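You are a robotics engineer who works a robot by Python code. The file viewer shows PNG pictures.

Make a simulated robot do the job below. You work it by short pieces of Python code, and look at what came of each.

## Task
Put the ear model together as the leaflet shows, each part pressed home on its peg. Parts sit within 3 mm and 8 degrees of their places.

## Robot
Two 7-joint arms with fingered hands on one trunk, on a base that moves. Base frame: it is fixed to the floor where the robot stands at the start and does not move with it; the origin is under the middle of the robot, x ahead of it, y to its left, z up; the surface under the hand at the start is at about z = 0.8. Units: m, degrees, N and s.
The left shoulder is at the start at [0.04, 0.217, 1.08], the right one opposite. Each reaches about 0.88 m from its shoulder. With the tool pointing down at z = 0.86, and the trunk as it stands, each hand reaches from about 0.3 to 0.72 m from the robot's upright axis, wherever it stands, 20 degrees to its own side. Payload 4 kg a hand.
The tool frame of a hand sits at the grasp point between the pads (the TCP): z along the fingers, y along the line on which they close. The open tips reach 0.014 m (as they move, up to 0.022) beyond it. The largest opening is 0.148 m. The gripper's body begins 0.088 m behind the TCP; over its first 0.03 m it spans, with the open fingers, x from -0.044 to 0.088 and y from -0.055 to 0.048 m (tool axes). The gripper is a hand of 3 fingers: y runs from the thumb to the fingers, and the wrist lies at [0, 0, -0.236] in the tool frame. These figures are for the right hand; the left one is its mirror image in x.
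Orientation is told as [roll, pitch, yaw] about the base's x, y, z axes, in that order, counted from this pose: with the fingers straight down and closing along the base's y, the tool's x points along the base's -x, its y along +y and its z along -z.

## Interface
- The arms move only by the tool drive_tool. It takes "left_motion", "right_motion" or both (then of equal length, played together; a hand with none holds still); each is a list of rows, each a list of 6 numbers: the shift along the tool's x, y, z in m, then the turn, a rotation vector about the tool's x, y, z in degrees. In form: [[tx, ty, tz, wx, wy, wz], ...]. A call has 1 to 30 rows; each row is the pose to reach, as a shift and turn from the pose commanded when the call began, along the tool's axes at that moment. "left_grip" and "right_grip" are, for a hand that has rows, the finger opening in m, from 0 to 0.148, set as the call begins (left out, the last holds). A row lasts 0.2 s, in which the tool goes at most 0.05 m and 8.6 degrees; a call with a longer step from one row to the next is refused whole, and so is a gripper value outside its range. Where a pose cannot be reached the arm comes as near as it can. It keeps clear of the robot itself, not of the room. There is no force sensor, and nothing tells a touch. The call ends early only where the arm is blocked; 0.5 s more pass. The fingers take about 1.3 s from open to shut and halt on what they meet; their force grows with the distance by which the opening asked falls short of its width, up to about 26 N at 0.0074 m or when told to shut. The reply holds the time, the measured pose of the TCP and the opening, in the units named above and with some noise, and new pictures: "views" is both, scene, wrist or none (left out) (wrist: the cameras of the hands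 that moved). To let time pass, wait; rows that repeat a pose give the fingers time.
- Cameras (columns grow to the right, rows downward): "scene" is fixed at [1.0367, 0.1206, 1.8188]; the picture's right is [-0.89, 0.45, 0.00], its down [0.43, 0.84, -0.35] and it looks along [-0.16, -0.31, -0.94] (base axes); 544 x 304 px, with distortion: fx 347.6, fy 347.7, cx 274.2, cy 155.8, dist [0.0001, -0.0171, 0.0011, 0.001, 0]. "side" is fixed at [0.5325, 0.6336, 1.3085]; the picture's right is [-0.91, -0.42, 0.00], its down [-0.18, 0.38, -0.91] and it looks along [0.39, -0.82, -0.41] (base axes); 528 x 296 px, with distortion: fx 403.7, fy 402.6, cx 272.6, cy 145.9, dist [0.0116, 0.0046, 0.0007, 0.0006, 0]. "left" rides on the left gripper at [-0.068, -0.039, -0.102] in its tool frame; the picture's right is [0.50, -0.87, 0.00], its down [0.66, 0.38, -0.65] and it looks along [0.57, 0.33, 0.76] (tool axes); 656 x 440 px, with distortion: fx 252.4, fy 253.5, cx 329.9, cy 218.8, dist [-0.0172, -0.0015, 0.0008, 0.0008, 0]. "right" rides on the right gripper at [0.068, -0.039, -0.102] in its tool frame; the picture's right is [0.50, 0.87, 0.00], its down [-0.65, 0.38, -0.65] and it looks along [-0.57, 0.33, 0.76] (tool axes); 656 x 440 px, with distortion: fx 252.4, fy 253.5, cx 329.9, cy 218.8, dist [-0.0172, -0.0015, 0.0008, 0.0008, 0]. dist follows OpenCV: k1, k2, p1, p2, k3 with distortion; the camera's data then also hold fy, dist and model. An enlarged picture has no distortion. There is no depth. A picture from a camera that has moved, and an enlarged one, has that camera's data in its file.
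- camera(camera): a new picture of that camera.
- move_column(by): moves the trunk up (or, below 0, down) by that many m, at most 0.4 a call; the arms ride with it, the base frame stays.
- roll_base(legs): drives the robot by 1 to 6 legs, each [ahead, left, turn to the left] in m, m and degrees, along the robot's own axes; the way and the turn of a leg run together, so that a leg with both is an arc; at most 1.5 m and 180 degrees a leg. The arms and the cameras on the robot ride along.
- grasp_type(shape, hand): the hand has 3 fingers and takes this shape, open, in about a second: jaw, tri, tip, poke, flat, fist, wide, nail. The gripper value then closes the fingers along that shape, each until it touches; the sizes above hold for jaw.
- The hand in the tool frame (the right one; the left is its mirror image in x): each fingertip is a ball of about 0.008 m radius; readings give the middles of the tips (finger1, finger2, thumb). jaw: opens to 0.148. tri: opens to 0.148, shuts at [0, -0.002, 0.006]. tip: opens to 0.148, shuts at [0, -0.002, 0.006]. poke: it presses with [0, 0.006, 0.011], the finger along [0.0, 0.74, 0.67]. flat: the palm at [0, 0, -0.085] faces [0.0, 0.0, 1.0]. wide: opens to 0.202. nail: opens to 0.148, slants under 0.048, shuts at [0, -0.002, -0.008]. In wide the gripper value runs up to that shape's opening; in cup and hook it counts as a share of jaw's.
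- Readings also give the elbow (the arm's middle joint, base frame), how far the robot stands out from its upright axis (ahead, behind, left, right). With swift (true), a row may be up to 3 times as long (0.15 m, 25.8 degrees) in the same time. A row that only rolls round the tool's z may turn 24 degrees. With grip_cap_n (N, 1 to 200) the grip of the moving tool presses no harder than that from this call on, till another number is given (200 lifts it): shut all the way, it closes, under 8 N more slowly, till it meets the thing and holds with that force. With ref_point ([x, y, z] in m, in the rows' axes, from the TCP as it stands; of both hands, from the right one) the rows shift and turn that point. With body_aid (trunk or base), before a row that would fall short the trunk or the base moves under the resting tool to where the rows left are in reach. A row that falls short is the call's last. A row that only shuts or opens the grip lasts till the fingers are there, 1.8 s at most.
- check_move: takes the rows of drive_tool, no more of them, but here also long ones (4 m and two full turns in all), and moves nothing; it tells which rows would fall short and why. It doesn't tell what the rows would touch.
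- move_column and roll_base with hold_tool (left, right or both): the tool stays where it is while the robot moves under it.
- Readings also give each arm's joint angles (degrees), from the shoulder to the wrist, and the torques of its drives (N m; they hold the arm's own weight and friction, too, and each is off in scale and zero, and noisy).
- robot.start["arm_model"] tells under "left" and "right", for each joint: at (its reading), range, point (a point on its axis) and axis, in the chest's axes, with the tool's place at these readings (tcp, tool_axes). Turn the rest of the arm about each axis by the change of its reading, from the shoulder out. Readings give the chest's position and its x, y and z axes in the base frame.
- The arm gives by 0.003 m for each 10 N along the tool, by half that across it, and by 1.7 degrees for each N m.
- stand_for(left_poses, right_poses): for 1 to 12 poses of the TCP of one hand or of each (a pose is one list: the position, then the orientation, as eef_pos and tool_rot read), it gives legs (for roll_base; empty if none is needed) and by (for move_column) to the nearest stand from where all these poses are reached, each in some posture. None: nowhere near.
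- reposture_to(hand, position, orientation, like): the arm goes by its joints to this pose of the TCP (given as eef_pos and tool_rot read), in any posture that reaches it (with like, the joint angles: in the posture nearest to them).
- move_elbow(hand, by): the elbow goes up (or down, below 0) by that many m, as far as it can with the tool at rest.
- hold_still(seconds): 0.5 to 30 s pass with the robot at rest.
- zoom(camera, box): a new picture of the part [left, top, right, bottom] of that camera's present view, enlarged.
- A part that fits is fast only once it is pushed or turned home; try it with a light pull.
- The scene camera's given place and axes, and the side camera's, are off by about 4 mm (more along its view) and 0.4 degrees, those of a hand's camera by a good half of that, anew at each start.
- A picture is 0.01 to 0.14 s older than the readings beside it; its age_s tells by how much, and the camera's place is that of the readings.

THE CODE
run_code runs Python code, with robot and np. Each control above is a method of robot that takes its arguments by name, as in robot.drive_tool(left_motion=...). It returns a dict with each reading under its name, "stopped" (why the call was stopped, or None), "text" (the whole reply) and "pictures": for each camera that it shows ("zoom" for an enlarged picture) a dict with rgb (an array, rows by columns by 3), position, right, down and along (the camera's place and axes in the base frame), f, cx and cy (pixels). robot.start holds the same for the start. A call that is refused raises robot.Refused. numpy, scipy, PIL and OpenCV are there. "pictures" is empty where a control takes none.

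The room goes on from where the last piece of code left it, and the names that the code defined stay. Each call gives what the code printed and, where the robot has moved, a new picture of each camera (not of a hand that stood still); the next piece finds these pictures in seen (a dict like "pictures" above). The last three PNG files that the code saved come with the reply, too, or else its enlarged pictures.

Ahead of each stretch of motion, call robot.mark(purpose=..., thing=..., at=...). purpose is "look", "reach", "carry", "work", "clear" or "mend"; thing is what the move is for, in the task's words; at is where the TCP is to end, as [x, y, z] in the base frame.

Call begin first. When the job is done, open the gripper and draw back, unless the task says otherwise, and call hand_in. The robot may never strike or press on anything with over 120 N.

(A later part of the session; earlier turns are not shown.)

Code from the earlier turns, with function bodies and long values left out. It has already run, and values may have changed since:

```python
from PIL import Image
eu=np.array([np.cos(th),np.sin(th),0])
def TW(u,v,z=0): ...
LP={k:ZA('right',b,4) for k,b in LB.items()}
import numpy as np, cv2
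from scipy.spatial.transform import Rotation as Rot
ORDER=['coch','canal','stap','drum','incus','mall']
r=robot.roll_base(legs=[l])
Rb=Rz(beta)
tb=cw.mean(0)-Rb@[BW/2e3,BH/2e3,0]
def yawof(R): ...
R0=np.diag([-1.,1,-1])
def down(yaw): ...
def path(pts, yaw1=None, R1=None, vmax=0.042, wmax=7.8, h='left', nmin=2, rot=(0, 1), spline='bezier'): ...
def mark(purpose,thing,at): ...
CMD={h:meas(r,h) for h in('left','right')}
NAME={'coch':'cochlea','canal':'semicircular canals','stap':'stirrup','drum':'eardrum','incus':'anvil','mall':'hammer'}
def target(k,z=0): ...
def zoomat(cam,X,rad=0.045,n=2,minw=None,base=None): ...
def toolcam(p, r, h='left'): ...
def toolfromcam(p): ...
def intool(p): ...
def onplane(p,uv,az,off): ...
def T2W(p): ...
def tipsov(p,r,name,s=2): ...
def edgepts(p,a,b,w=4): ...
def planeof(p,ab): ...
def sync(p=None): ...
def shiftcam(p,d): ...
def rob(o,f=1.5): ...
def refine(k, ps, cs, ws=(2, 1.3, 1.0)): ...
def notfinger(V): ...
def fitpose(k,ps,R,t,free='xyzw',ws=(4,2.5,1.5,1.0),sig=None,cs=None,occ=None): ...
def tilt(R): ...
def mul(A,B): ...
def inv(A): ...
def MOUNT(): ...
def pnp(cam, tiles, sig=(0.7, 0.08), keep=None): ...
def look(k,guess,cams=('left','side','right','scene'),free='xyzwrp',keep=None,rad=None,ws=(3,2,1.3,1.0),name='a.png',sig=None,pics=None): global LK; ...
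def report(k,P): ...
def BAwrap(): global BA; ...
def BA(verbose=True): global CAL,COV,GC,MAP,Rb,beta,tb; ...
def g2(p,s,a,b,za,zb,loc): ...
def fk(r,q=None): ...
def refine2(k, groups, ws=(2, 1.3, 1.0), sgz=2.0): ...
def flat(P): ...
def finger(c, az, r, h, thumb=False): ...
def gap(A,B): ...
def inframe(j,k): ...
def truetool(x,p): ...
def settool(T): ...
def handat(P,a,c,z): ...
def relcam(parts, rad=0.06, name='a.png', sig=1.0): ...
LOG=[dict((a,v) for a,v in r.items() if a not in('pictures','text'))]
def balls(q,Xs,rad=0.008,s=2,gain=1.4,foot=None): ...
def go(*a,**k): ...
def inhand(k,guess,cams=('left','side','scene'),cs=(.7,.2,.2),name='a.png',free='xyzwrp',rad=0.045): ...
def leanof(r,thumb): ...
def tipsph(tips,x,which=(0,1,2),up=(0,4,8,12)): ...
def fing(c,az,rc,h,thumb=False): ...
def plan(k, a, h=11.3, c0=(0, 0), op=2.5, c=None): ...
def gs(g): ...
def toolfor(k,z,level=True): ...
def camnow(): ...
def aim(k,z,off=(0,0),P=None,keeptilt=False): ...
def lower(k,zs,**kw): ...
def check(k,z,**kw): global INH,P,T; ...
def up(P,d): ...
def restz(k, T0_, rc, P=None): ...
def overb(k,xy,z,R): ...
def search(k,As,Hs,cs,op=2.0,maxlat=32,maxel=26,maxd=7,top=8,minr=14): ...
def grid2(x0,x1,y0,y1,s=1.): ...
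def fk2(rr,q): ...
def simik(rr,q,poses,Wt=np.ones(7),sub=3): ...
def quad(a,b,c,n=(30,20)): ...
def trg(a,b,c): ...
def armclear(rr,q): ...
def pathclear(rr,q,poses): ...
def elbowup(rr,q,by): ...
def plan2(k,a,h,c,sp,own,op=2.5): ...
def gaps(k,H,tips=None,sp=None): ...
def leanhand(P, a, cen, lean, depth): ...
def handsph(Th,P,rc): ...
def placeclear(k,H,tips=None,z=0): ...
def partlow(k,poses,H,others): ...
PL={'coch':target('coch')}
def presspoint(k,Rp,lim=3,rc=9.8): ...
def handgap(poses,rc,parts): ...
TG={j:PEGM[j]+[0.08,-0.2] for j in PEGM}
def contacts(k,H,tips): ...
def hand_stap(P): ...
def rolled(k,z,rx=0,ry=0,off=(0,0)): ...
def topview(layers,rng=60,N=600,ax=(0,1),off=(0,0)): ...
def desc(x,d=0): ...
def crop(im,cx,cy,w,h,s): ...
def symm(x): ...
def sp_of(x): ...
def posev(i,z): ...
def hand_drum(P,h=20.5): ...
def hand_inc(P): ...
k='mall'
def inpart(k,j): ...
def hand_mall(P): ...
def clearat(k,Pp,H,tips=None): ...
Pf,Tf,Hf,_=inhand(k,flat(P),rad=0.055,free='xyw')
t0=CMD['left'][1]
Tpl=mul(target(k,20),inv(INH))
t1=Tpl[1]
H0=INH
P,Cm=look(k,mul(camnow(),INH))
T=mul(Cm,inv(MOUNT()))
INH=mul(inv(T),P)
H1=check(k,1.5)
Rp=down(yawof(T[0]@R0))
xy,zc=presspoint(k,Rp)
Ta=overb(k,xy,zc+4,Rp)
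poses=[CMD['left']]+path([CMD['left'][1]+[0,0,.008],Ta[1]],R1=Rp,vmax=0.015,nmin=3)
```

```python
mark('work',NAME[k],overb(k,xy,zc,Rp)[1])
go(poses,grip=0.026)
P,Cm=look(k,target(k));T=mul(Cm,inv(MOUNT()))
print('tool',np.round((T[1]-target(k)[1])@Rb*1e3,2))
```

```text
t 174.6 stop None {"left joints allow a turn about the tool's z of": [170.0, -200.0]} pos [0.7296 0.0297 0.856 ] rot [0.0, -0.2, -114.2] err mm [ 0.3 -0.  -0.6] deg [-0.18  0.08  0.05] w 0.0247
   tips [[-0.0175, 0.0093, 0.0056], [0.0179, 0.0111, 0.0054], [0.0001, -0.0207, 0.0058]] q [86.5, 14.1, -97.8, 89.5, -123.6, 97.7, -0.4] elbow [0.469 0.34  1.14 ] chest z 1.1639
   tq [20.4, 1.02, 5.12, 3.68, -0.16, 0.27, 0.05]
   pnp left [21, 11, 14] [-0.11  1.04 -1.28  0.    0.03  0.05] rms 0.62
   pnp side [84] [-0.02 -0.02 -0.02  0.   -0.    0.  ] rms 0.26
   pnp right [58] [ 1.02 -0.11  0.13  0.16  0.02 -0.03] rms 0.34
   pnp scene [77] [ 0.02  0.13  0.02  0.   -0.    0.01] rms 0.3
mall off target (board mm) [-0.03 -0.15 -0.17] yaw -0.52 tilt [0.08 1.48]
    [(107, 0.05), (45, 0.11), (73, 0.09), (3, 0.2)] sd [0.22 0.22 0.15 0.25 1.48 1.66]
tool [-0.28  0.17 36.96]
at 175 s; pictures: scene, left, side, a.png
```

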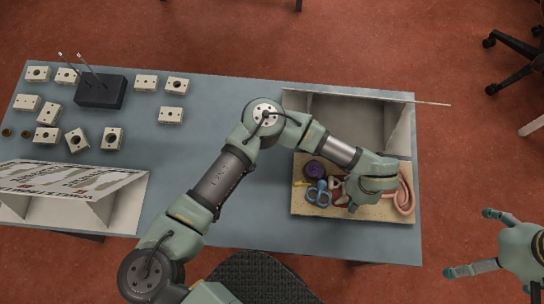

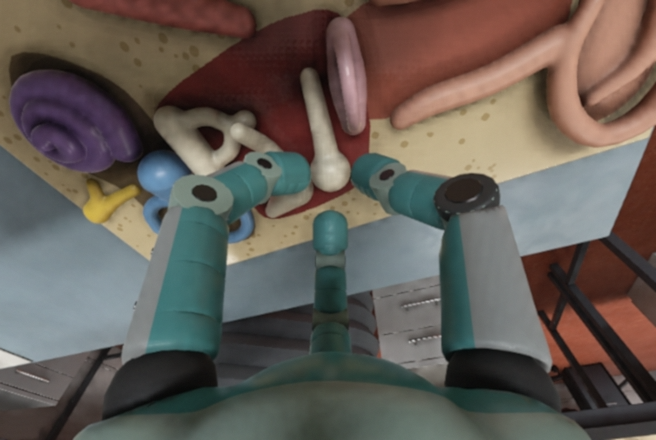

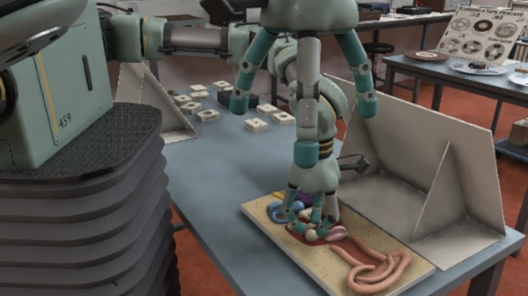

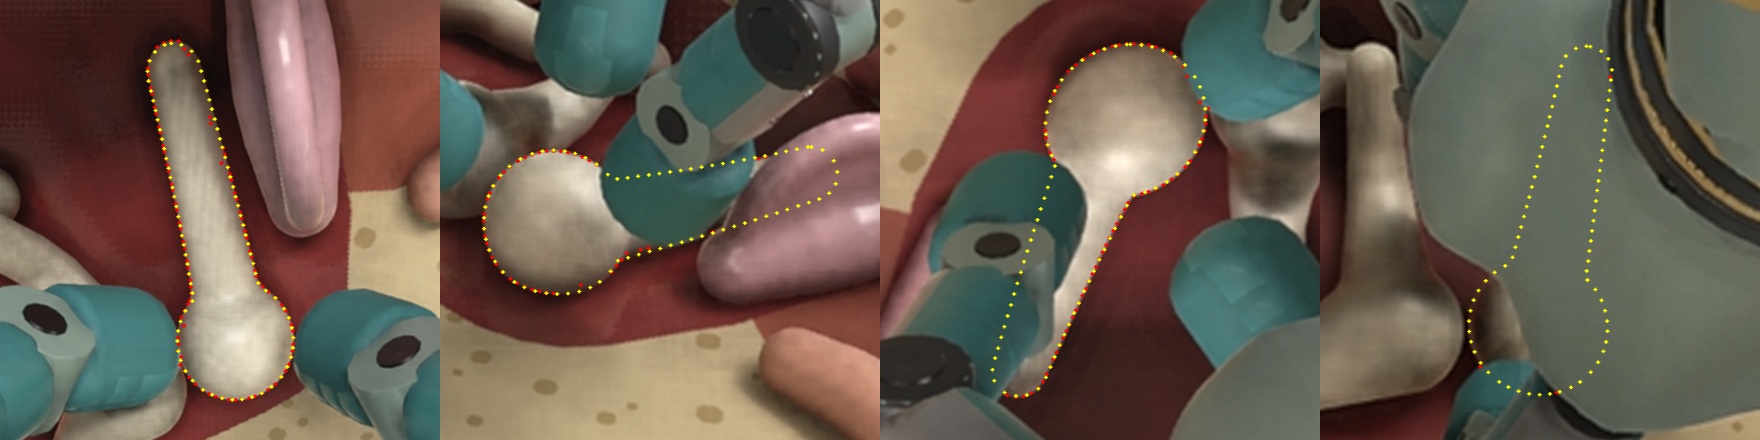

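```python
settool(T)
go([CMD['left']]+[overb(k,xy,zc+d,Rp) for d in(0,-2.5,-5,-7.5,-9.5,-9.5)],grip=0.0,grip_cap_n=200)
H1=check(k,0)
```

```text
cmd<- [-0.15  0.29 -0.46] [-0.18  0.06 -0.02]
t 176.7 stop None {"left joints allow a turn about the tool's z of": [180.0, -190.0]} pos [0.7297 0.0289 0.8524] rot [-0.2, -0.5, -114.2] err mm [ 0.4 -0.8  9.3] deg [-0.37  0.39  0.05] w 0.0003
   tips [[-0.0053, 0.0039, 0.0064], [0.006, 0.0036, 0.0059], [0.0, -0.0051, 0.007]] q [86.0, 13.8, -98.0, 88.8, -123.9, 97.2, -0.4] elbow [0.466 0.337 1.133] chest z 1.1648
   tq [10.92, -0.12, 0.62, 3.46, -0.18, -0.44, 0.06]
   pnp left [17, 13, 14] [-0.19 -0.06 -0.73 -0.1   0.01  0.1 ] rms 0.44
   pnp side [86] [-0.03  0.02  0.02  0.01 -0.   -0.  ] rms 0.23
   pnp right [58] [ 0.73 -0.88  0.28  0.14 -0.13  0.12] rms 0.32
   pnp scene [75] [ 0.03  0.12  0.07  0.   -0.    0.01] rms 0.29
mall off target (board mm) [-0.13  0.04 -0.32] yaw -0.09 tilt [0.5  1.51]
    [(75, 0.06), (40, 0.08), (30, 0.06), (9, 0.66)] sd [0.25 0.25 0.25 0.27 1.54 1.94]
   in hand [ 0.4   0.6  33.66] change [-0.69 -0.35 14.23] tool-cmd (board) [-0.6  -0.19  9.43] tool z 33.35
at 177 s; pictures: scene, left, side, a.png
```

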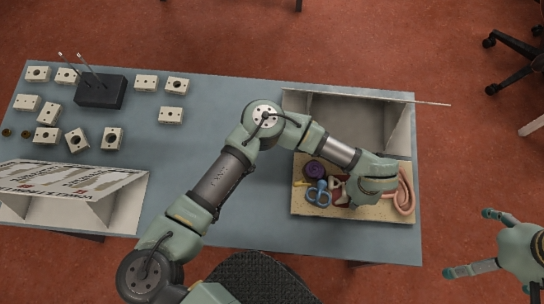

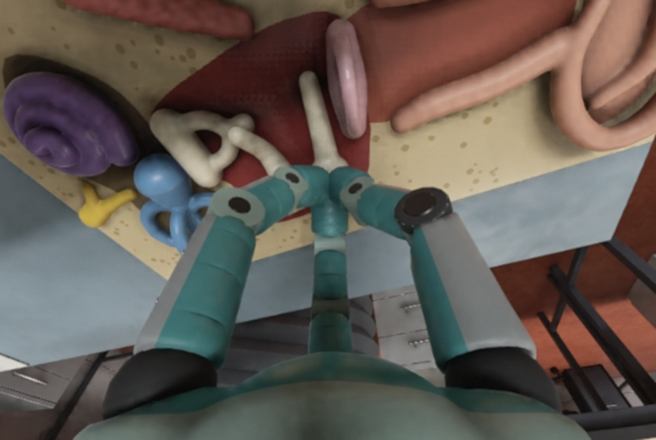

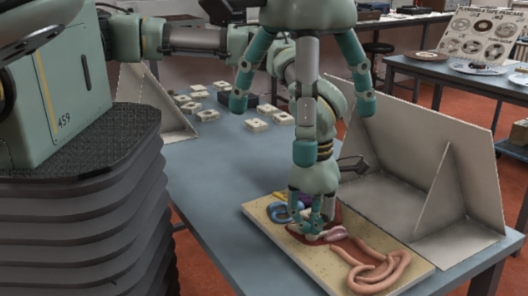

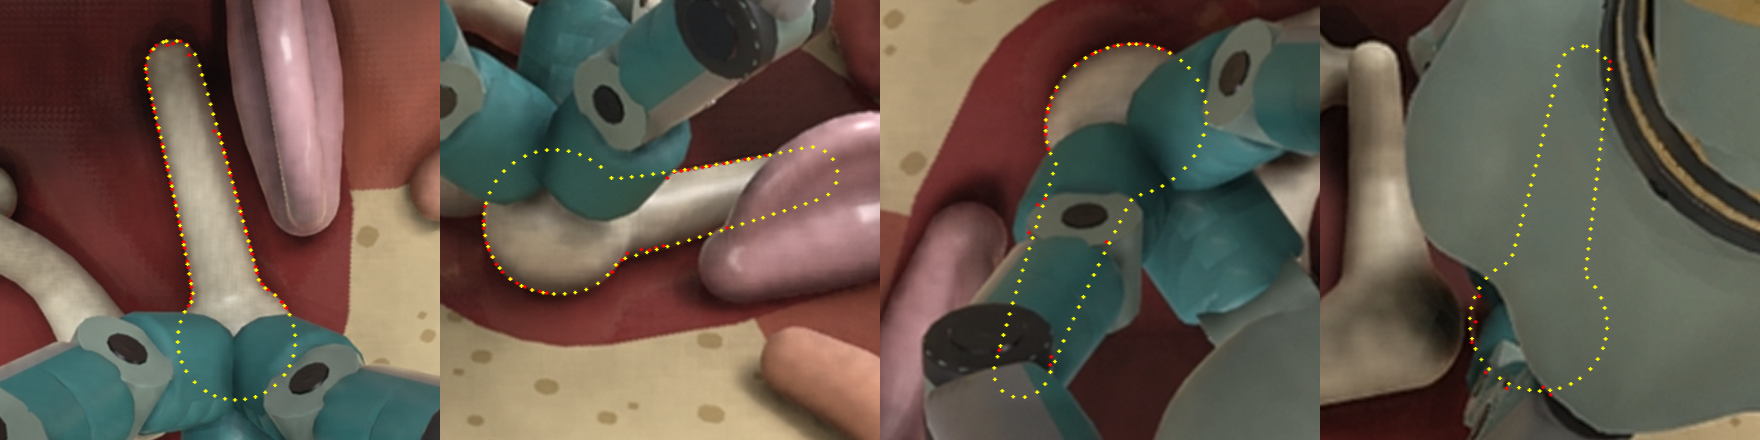

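```python
PL['mall']=P
for i,L in enumerate(LOG):
    if L['left_eef_pos'][2]<0.87 and L['left_eef_pos'][0]<0.83 and L['left_eef_pos'][1]>-0.15:
        print(L['t'],L['left_eef_pos'],L['left_gripper_width'],L['left_joint torques'][:4],np.round(L['left_joint angles'][:4]))
```

```text
41.2 [0.7861, -0.0991, 0.8487] 0.047 [19.44, 1.18, 5.16, 3.47] [  88.   34. -103.   99.]
42.8 [0.7863, -0.0998, 0.8372] 0.0464 [17.88, -0.03, 4.82, 3.47] [  87.   33. -103.   99.]
44.0 [0.7856, -0.0991, 0.8378] 0.0467 [18.83, 0.45, 6.04, 4.15] [  87.   34. -103.   99.]
44.5 [0.7868, -0.0989, 0.8379] 0.0467 [17.52, -0.01, 5.04, 4.34] [  87.   34. -103.  100.]
46.4 [0.7907, -0.1014, 0.8625] 0.0553 [19.05, 0.22, 4.91, 3.17] [  90.   34. -103.  101.]
49.6 [0.7885, -0.1007, 0.8606] 0.0 [11.87, -0.08, 1.54, 2.05] [  90.   34. -103.  101.]
51.2 [0.7856, -0.1024, 0.836] 0.0561 [18.27, 0.5, 4.84, 3.19] [  88.   34. -104.   99.]
52.4 [0.7856, -0.102, 0.8359] 0.0446 [18.91, 0.93, 4.88, 2.92] [  88.   34. -104.   99.]
53.2 [0.7857, -0.102, 0.8363] 0.0446 [21.09, 1.45, 5.95, 3.46] [  88.   34. -104.  100.]
74.3 [0.7897, -0.0526, 0.8527] 0.0193 [18.19, 1.37, 5.04, 3.65] [  86.   35. -100.  100.]
76.0 [0.791, -0.0522, 0.844] 0.02 [17.34, 0.5, 4.83, 3.86] [ 84.  37. -99.  99.]
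78.1 [0.7892, -0.0509, 0.8566] 0.0308 [19.12, 0.33, 4.69, 3.24] [  92.   28. -107.  104.]
80.7 [0.79, -0.0502, 0.8546] 0.0 [12.07, -0.56, 1.67, 2.28] [  92.   28. -107.  103.]
96.1 [0.7503, -0.0381, 0.8495] 0.0498 [19.42, 1.11, 5.0, 3.96] [ 85.  22. -98.  92.]
97.3 [0.7504, -0.0352, 0.8414] 0.0498 [19.34, 0.06, 4.76, 3.82] [ 83.  23. -96.  89.]
99.2 [0.76, -0.0419, 0.8536] 0.0536 [19.74, 0.37, 4.75, 3.5] [ 85.  25. -97.  96.]
101.0 [0.7607, -0.0384, 0.8444] 0.0164 [16.68, 0.77, 3.98, 2.72] [ 84.  25. -97.  96.]
117.1 [0.7584, -0.0418, 0.8492] 0.0099 [19.89, 1.01, 5.14, 3.95] [ 85.  25. -97.  97.]
118.4 [0.7606, -0.0415, 0.8534] 0.0 [19.18, 0.86, 5.03, 3.48] [ 85.  25. -96.  96.]
119.7 [0.7598, -0.0396, 0.8486] 0.0 [13.47, 0.76, 2.01, 3.25] [ 84.  25. -97.  95.]
121.1 [0.761, -0.0412, 0.8555] 0.0 [19.91, 0.97, 5.21, 3.46] [ 85.  25. -97.  96.]
134.5 [0.6827, 0.0105, 0.8586] 0.005 [21.22, 0.48, 4.51, 5.32] [ 74.  12. -76.  78.]
136.4 [0.6843, 0.0126, 0.8458] 0.005 [19.16, 0.14, 4.06, 5.53] [ 73.  11. -77.  77.]
137.5 [0.6838, 0.0131, 0.8444] 0.0056 [11.78, -0.95, 0.87, 3.86] [ 72.  11. -77.  76.]
138.4 [0.6845, 0.0127, 0.8458] 0.0049 [22.68, -0.53, 5.49, 6.33] [ 73.  11. -77.  77.]
150.5 [0.7516, 0.0168, 0.8496] 0.0214 [19.64, 0.6, 5.13, 5.2] [ 74.  18. -82.  94.]
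152.1 [0.7525, 0.0171, 0.8387] 0.022 [18.76, -0.07, 4.7, 4.91] [ 74.  17. -82.  93.]
154.0 [0.7534, 0.0167, 0.8566] 0.0298 [19.61, 0.8, 4.96, 4.91] [ 75.  18. -81.  95.]
156.6 [0.7511, 0.018, 0.8523] 0.0 [10.37, -0.59, 0.09, 3.35] [ 74.  17. -82.  95.]
157.6 [0.7537, 0.018, 0.8625] 0.0 [19.58, 0.64, 5.11, 4.3] [ 75.  18. -81.  96.]
171.0 [0.7287, 0.0294, 0.8562] 0.017 [19.57, 0.88, 4.98, 3.23] [ 86.  14. -97.  88.]
172.7 [0.7287, 0.0278, 0.841] 0.017 [19.49, 1.18, 4.58, 3.8] [ 85.  14. -98.  89.]
174.6 [0.7296, 0.0297, 0.856] 0.0247 [20.4, 1.02, 5.12, 3.68] [ 86.  14. -98.  90.]
176.7 [0.7297, 0.0289, 0.8524] 0.0003 [10.92, -0.12, 0.62, 3.46] [ 86.  14. -98.  89.]
at 177 s; pictures: none, as the robot has not moved
```

```python
Tu=overb(k,xy,zc+18,Rp);t1=TW(0.27,0.43,0.99)
mark('clear',NAME[k],t1)
go([overb(k,xy,zc-2,Rp),Tu])
t0=CMD['left'][1]
poses=path([t0+[0,0,.07],t1],R1=Rp,vmax=0.035)
handgap(poses[:2],45,PL);pathclear(r,r['left_joint angles'],poses)
go(poses,grip=0.10)
```

```text
t 177.7 stop None {"left joints allow a turn about the tool's z of": [170.0, -200.0]} pos [0.7298 0.0299 0.87  ] rot [0.0, 0.1, -114.2] err mm [ 0.5  0.2 -0.6] deg [ 0.09 -0.04  0.05] w 0.0003
   tips [[-0.0063, 0.0047, 0.0067], [0.0062, 0.0041, 0.0074], [0.0, -0.0051, 0.007]] q [88.0, 14.2, -97.3, 89.6, -122.2, 98.6, -1.1] elbow [0.469 0.337 1.146] chest z 1.1645
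   tq [20.21, 0.38, 4.99, 3.08, -0.09, 0.21, -0.07]
   hand gaps {'coch': 72.2, 'canal': 55.1, 'stap': 33.2, 'drum': 30.5, 'incus': 22.6, 'mall': 41.3}
   clearance mm {'upper': 104, 'elbow': 89, 'fore': 111, 'wrist': 151, 'cam': 110, 'fingers': 164} end q [ 100.   24.  -92.  109. -116.  109.    3.] elbow [0.527 0.319 1.224]
t 180.0 stop None {"left joints allow a turn about the tool's z of": [180.0, -200.0]} pos [0.8065 0.0113 0.9906] rot [-0.1, 0.0, -114.2] err mm [ 0.3 -1.5  0.6] deg [0.04 0.09 0.05] w 0.0991
   tips [[-0.0502, 0.029, 0.006], [0.0501, 0.0286, 0.006], [0.0002, -0.0586, 0.0062]] q [100.6, 24.1, -91.7, 109.6, -115.0, 108.3, 4.1] elbow [0.526 0.319 1.225] chest z 1.1646
   tq [18.6, 1.04, 5.16, 2.43, -0.07, 0.27, -0.02]
at 180 s; pictures: scene, left, side
```

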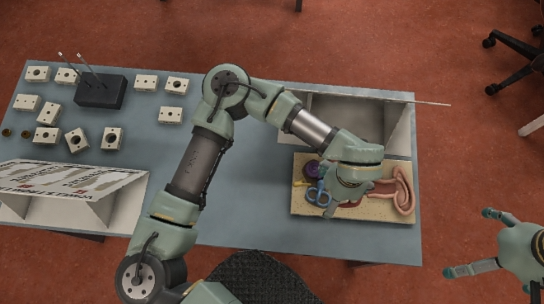

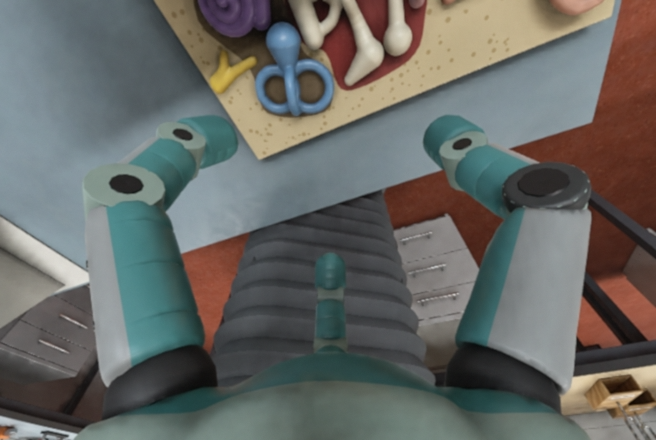

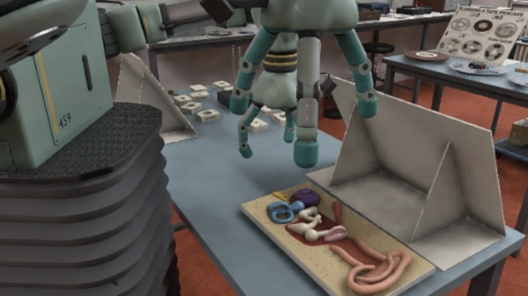

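```python
ims=[]
for j in ORDER:
    if j not in TG: continue
    Pj,_=look(j,target(j),cams=('side','right'),name='c.png');ims.append(np.array(Image.open('c.png').convert('RGB').resize((600,300))))
Image.fromarray(np.vstack([np.hstack(ims[:3]),np.hstack(ims[3:6])])).save('a.png')
pr=zoomat('right',tb+Rb@np.array([.19,.10,0]),0.13,2)
a_=np.array(Image.fromarray(pr['rgb']).resize((984,666),Image.LANCZOS));b_=np.array(Image.fromarray(np.clip(LP['final']['rgb'][::-1,::-1]*1.3,0,255).astype('u1')).resize((984,666),Image.LANCZOS))
Image.fromarray(np.hstack([a_,b_])).save('b.png')
s0=robot.start['pictures']['scene']['rgb'];s1=robot.camera(camera='scene')['pictures']['scene']['rgb']
Image.fromarray(np.hstack([s0,s1])).resize((544*3,456),Image.LANCZOS).save('c.png')
```

```text
pnp side [108] [-0.    0.01  0.01  0.   -0.01  0.  ] rms 0.23
   pnp right [73] [ 0.61 -0.46  1.45  0.05 -0.03 -0.03] rms 0.21
coch off target (board mm) [ 0.54 -0.48 -0.51] yaw -0.46 tilt [ 0.08 -0.7 ]
    [(89, 0.13), (51, 0.19)] sd [0.19 0.54 0.43 0.71 0.29 0.36]
   pnp side [106] [-0.   -0.01  0.01  0.   -0.    0.  ] rms 0.25
   pnp right [73] [ 0.62 -0.47  1.46  0.05 -0.03 -0.03] rms 0.21
canal off target (board mm) [ 0.6  -0.52 -0.59] yaw -0.17 tilt [-0.21 -0.47]
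    [(209, 0.21), (166, 0.18)] sd [0.17 0.39 0.35 0.19 0.15 0.18]
   pnp side [108] [-0.02  0.   -0.    0.   -0.    0.  ] rms 0.23
   pnp right [72] [ 0.6  -0.46  1.47  0.05 -0.03 -0.03] rms 0.22
stap off target (board mm) [ 0.2  -0.42 -0.72] yaw -0.13 tilt [-0.06  0.22]
    [(83, 0.1), (100, 0.08)] sd [0.15 0.46 0.41 0.3  0.32 0.49]
   pnp side [106] [-0.04 -0.01  0.01  0.   -0.    0.  ] rms 0.24
   pnp right [72] [ 0.65 -0.46  1.42  0.05 -0.04 -0.03] rms 0.21
drum off target (board mm) [ 0.5  -0.71 -0.9 ] yaw 0.57 tilt [-0.08  0.31]
    [(89, 0.09), (88, 0.06)] sd [0.11 0.35 0.35 0.26 0.39 0.32]
   pnp side [106] [ 0.   -0.01  0.03  0.   -0.01  0.  ] rms 0.24
   pnp right [73] [ 0.62 -0.44  1.45  0.05 -0.03 -0.03] rms 0.22
incus off target (board mm) [ 0.44 -0.86 -0.86] yaw 2.36 tilt [-0.04 -0.21]
    [(99, 0.08), (120, 0.05)] sd [0.15 0.36 0.37 0.28 0.4  0.43]
   pnp side [107] [-0.02  0.01 -0.01  0.   -0.    0.  ] rms 0.25
   pnp right [71] [ 0.58 -0.46  1.48  0.05 -0.03 -0.03] rms 0.25
mall off target (board mm) [ 0.4  -0.42 -0.7 ] yaw -0.13 tilt [0.16 1.08]
    [(62, 0.05), (84, 0.06)] sd [0.28 0.44 0.4  0.47 1.81 2.01]
at 180 s; pictures: a.png, b.png, c.png
```

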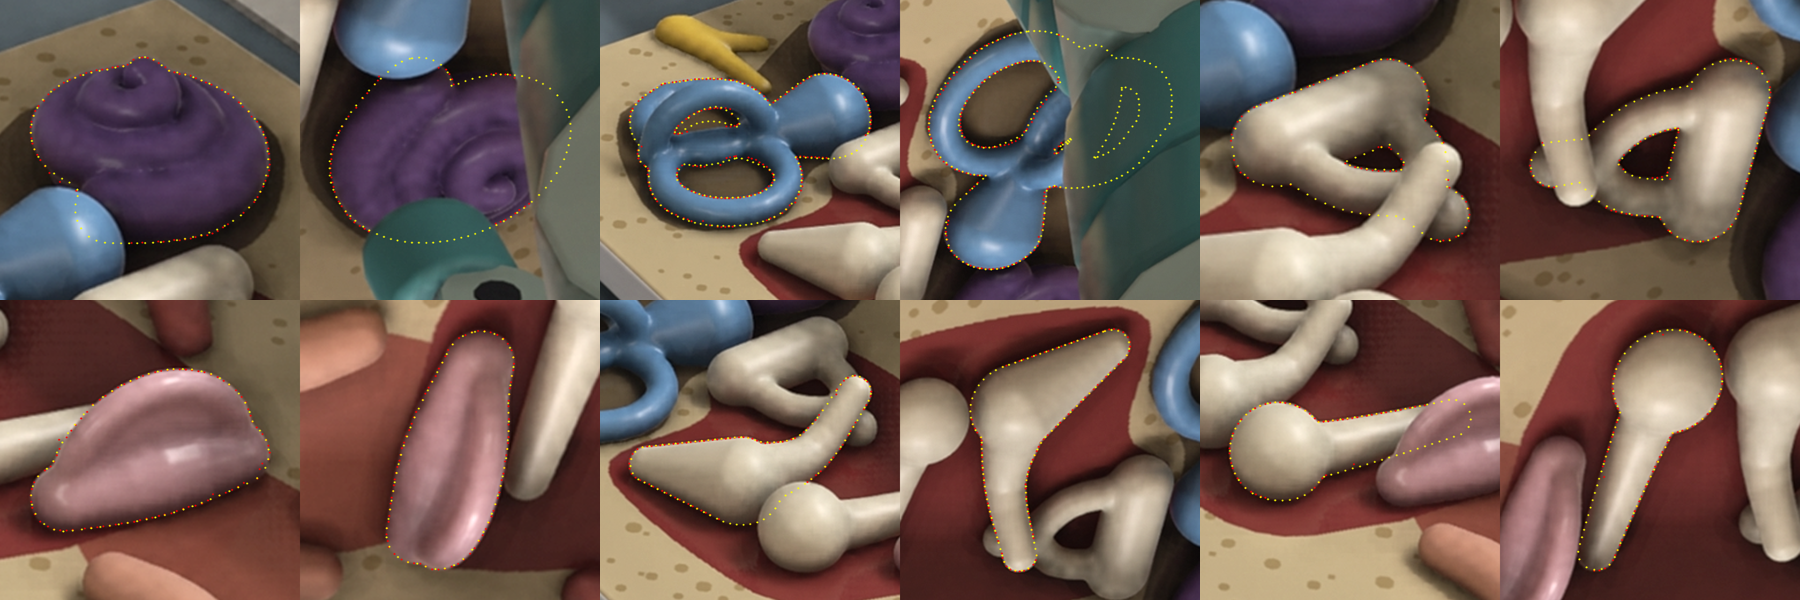

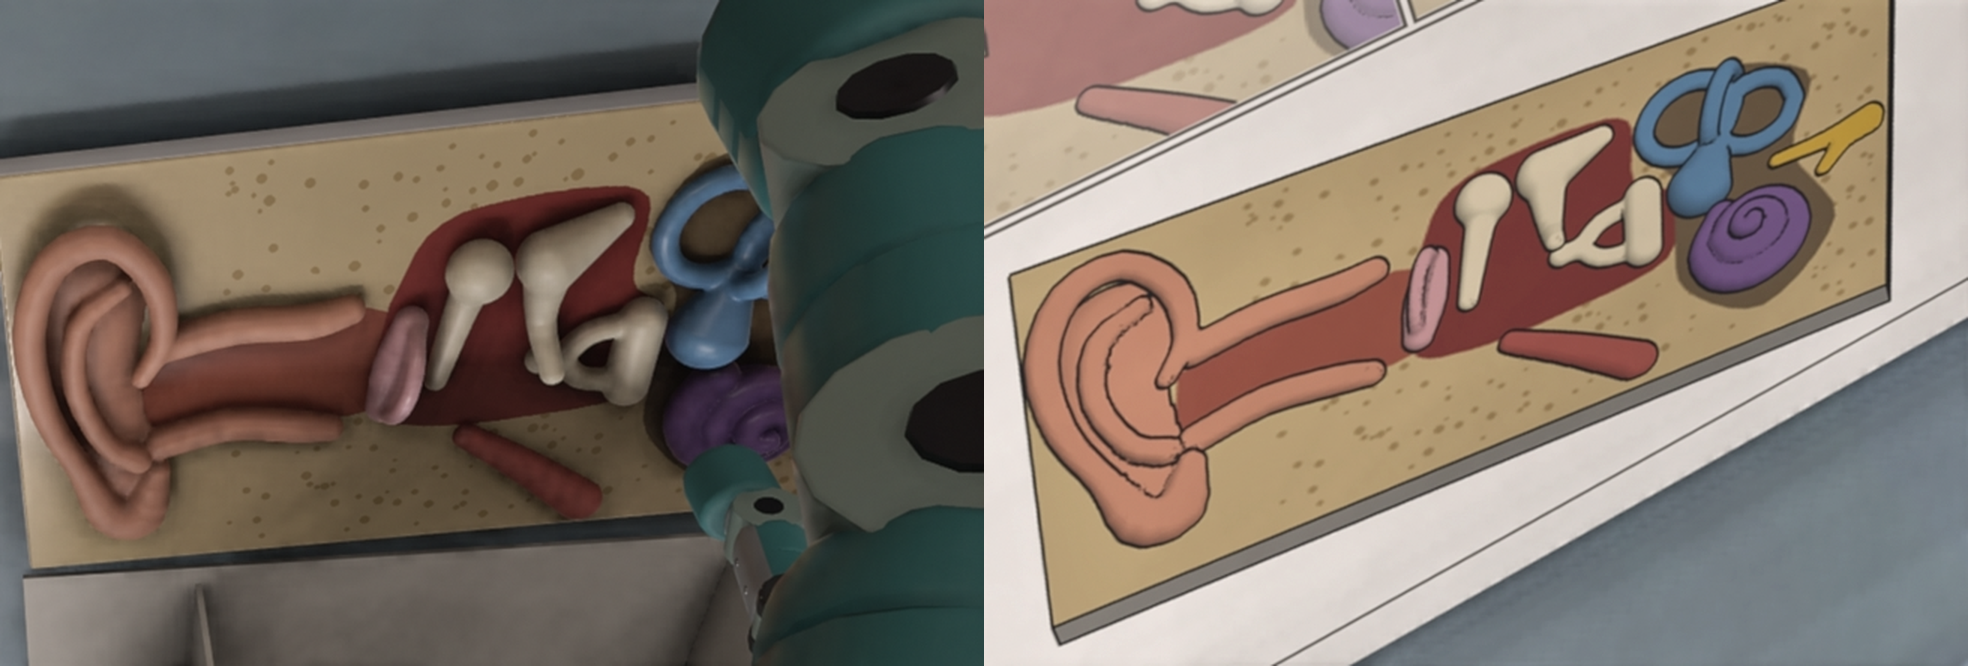

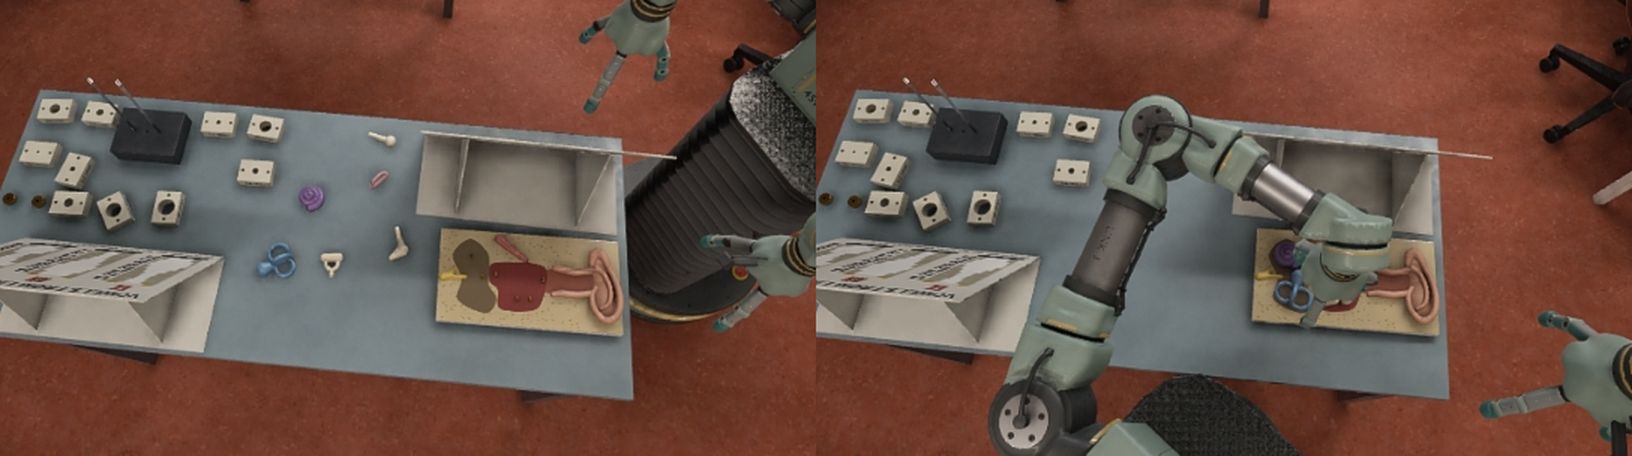

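Request:
hand_in()

```text
Handed in.
```

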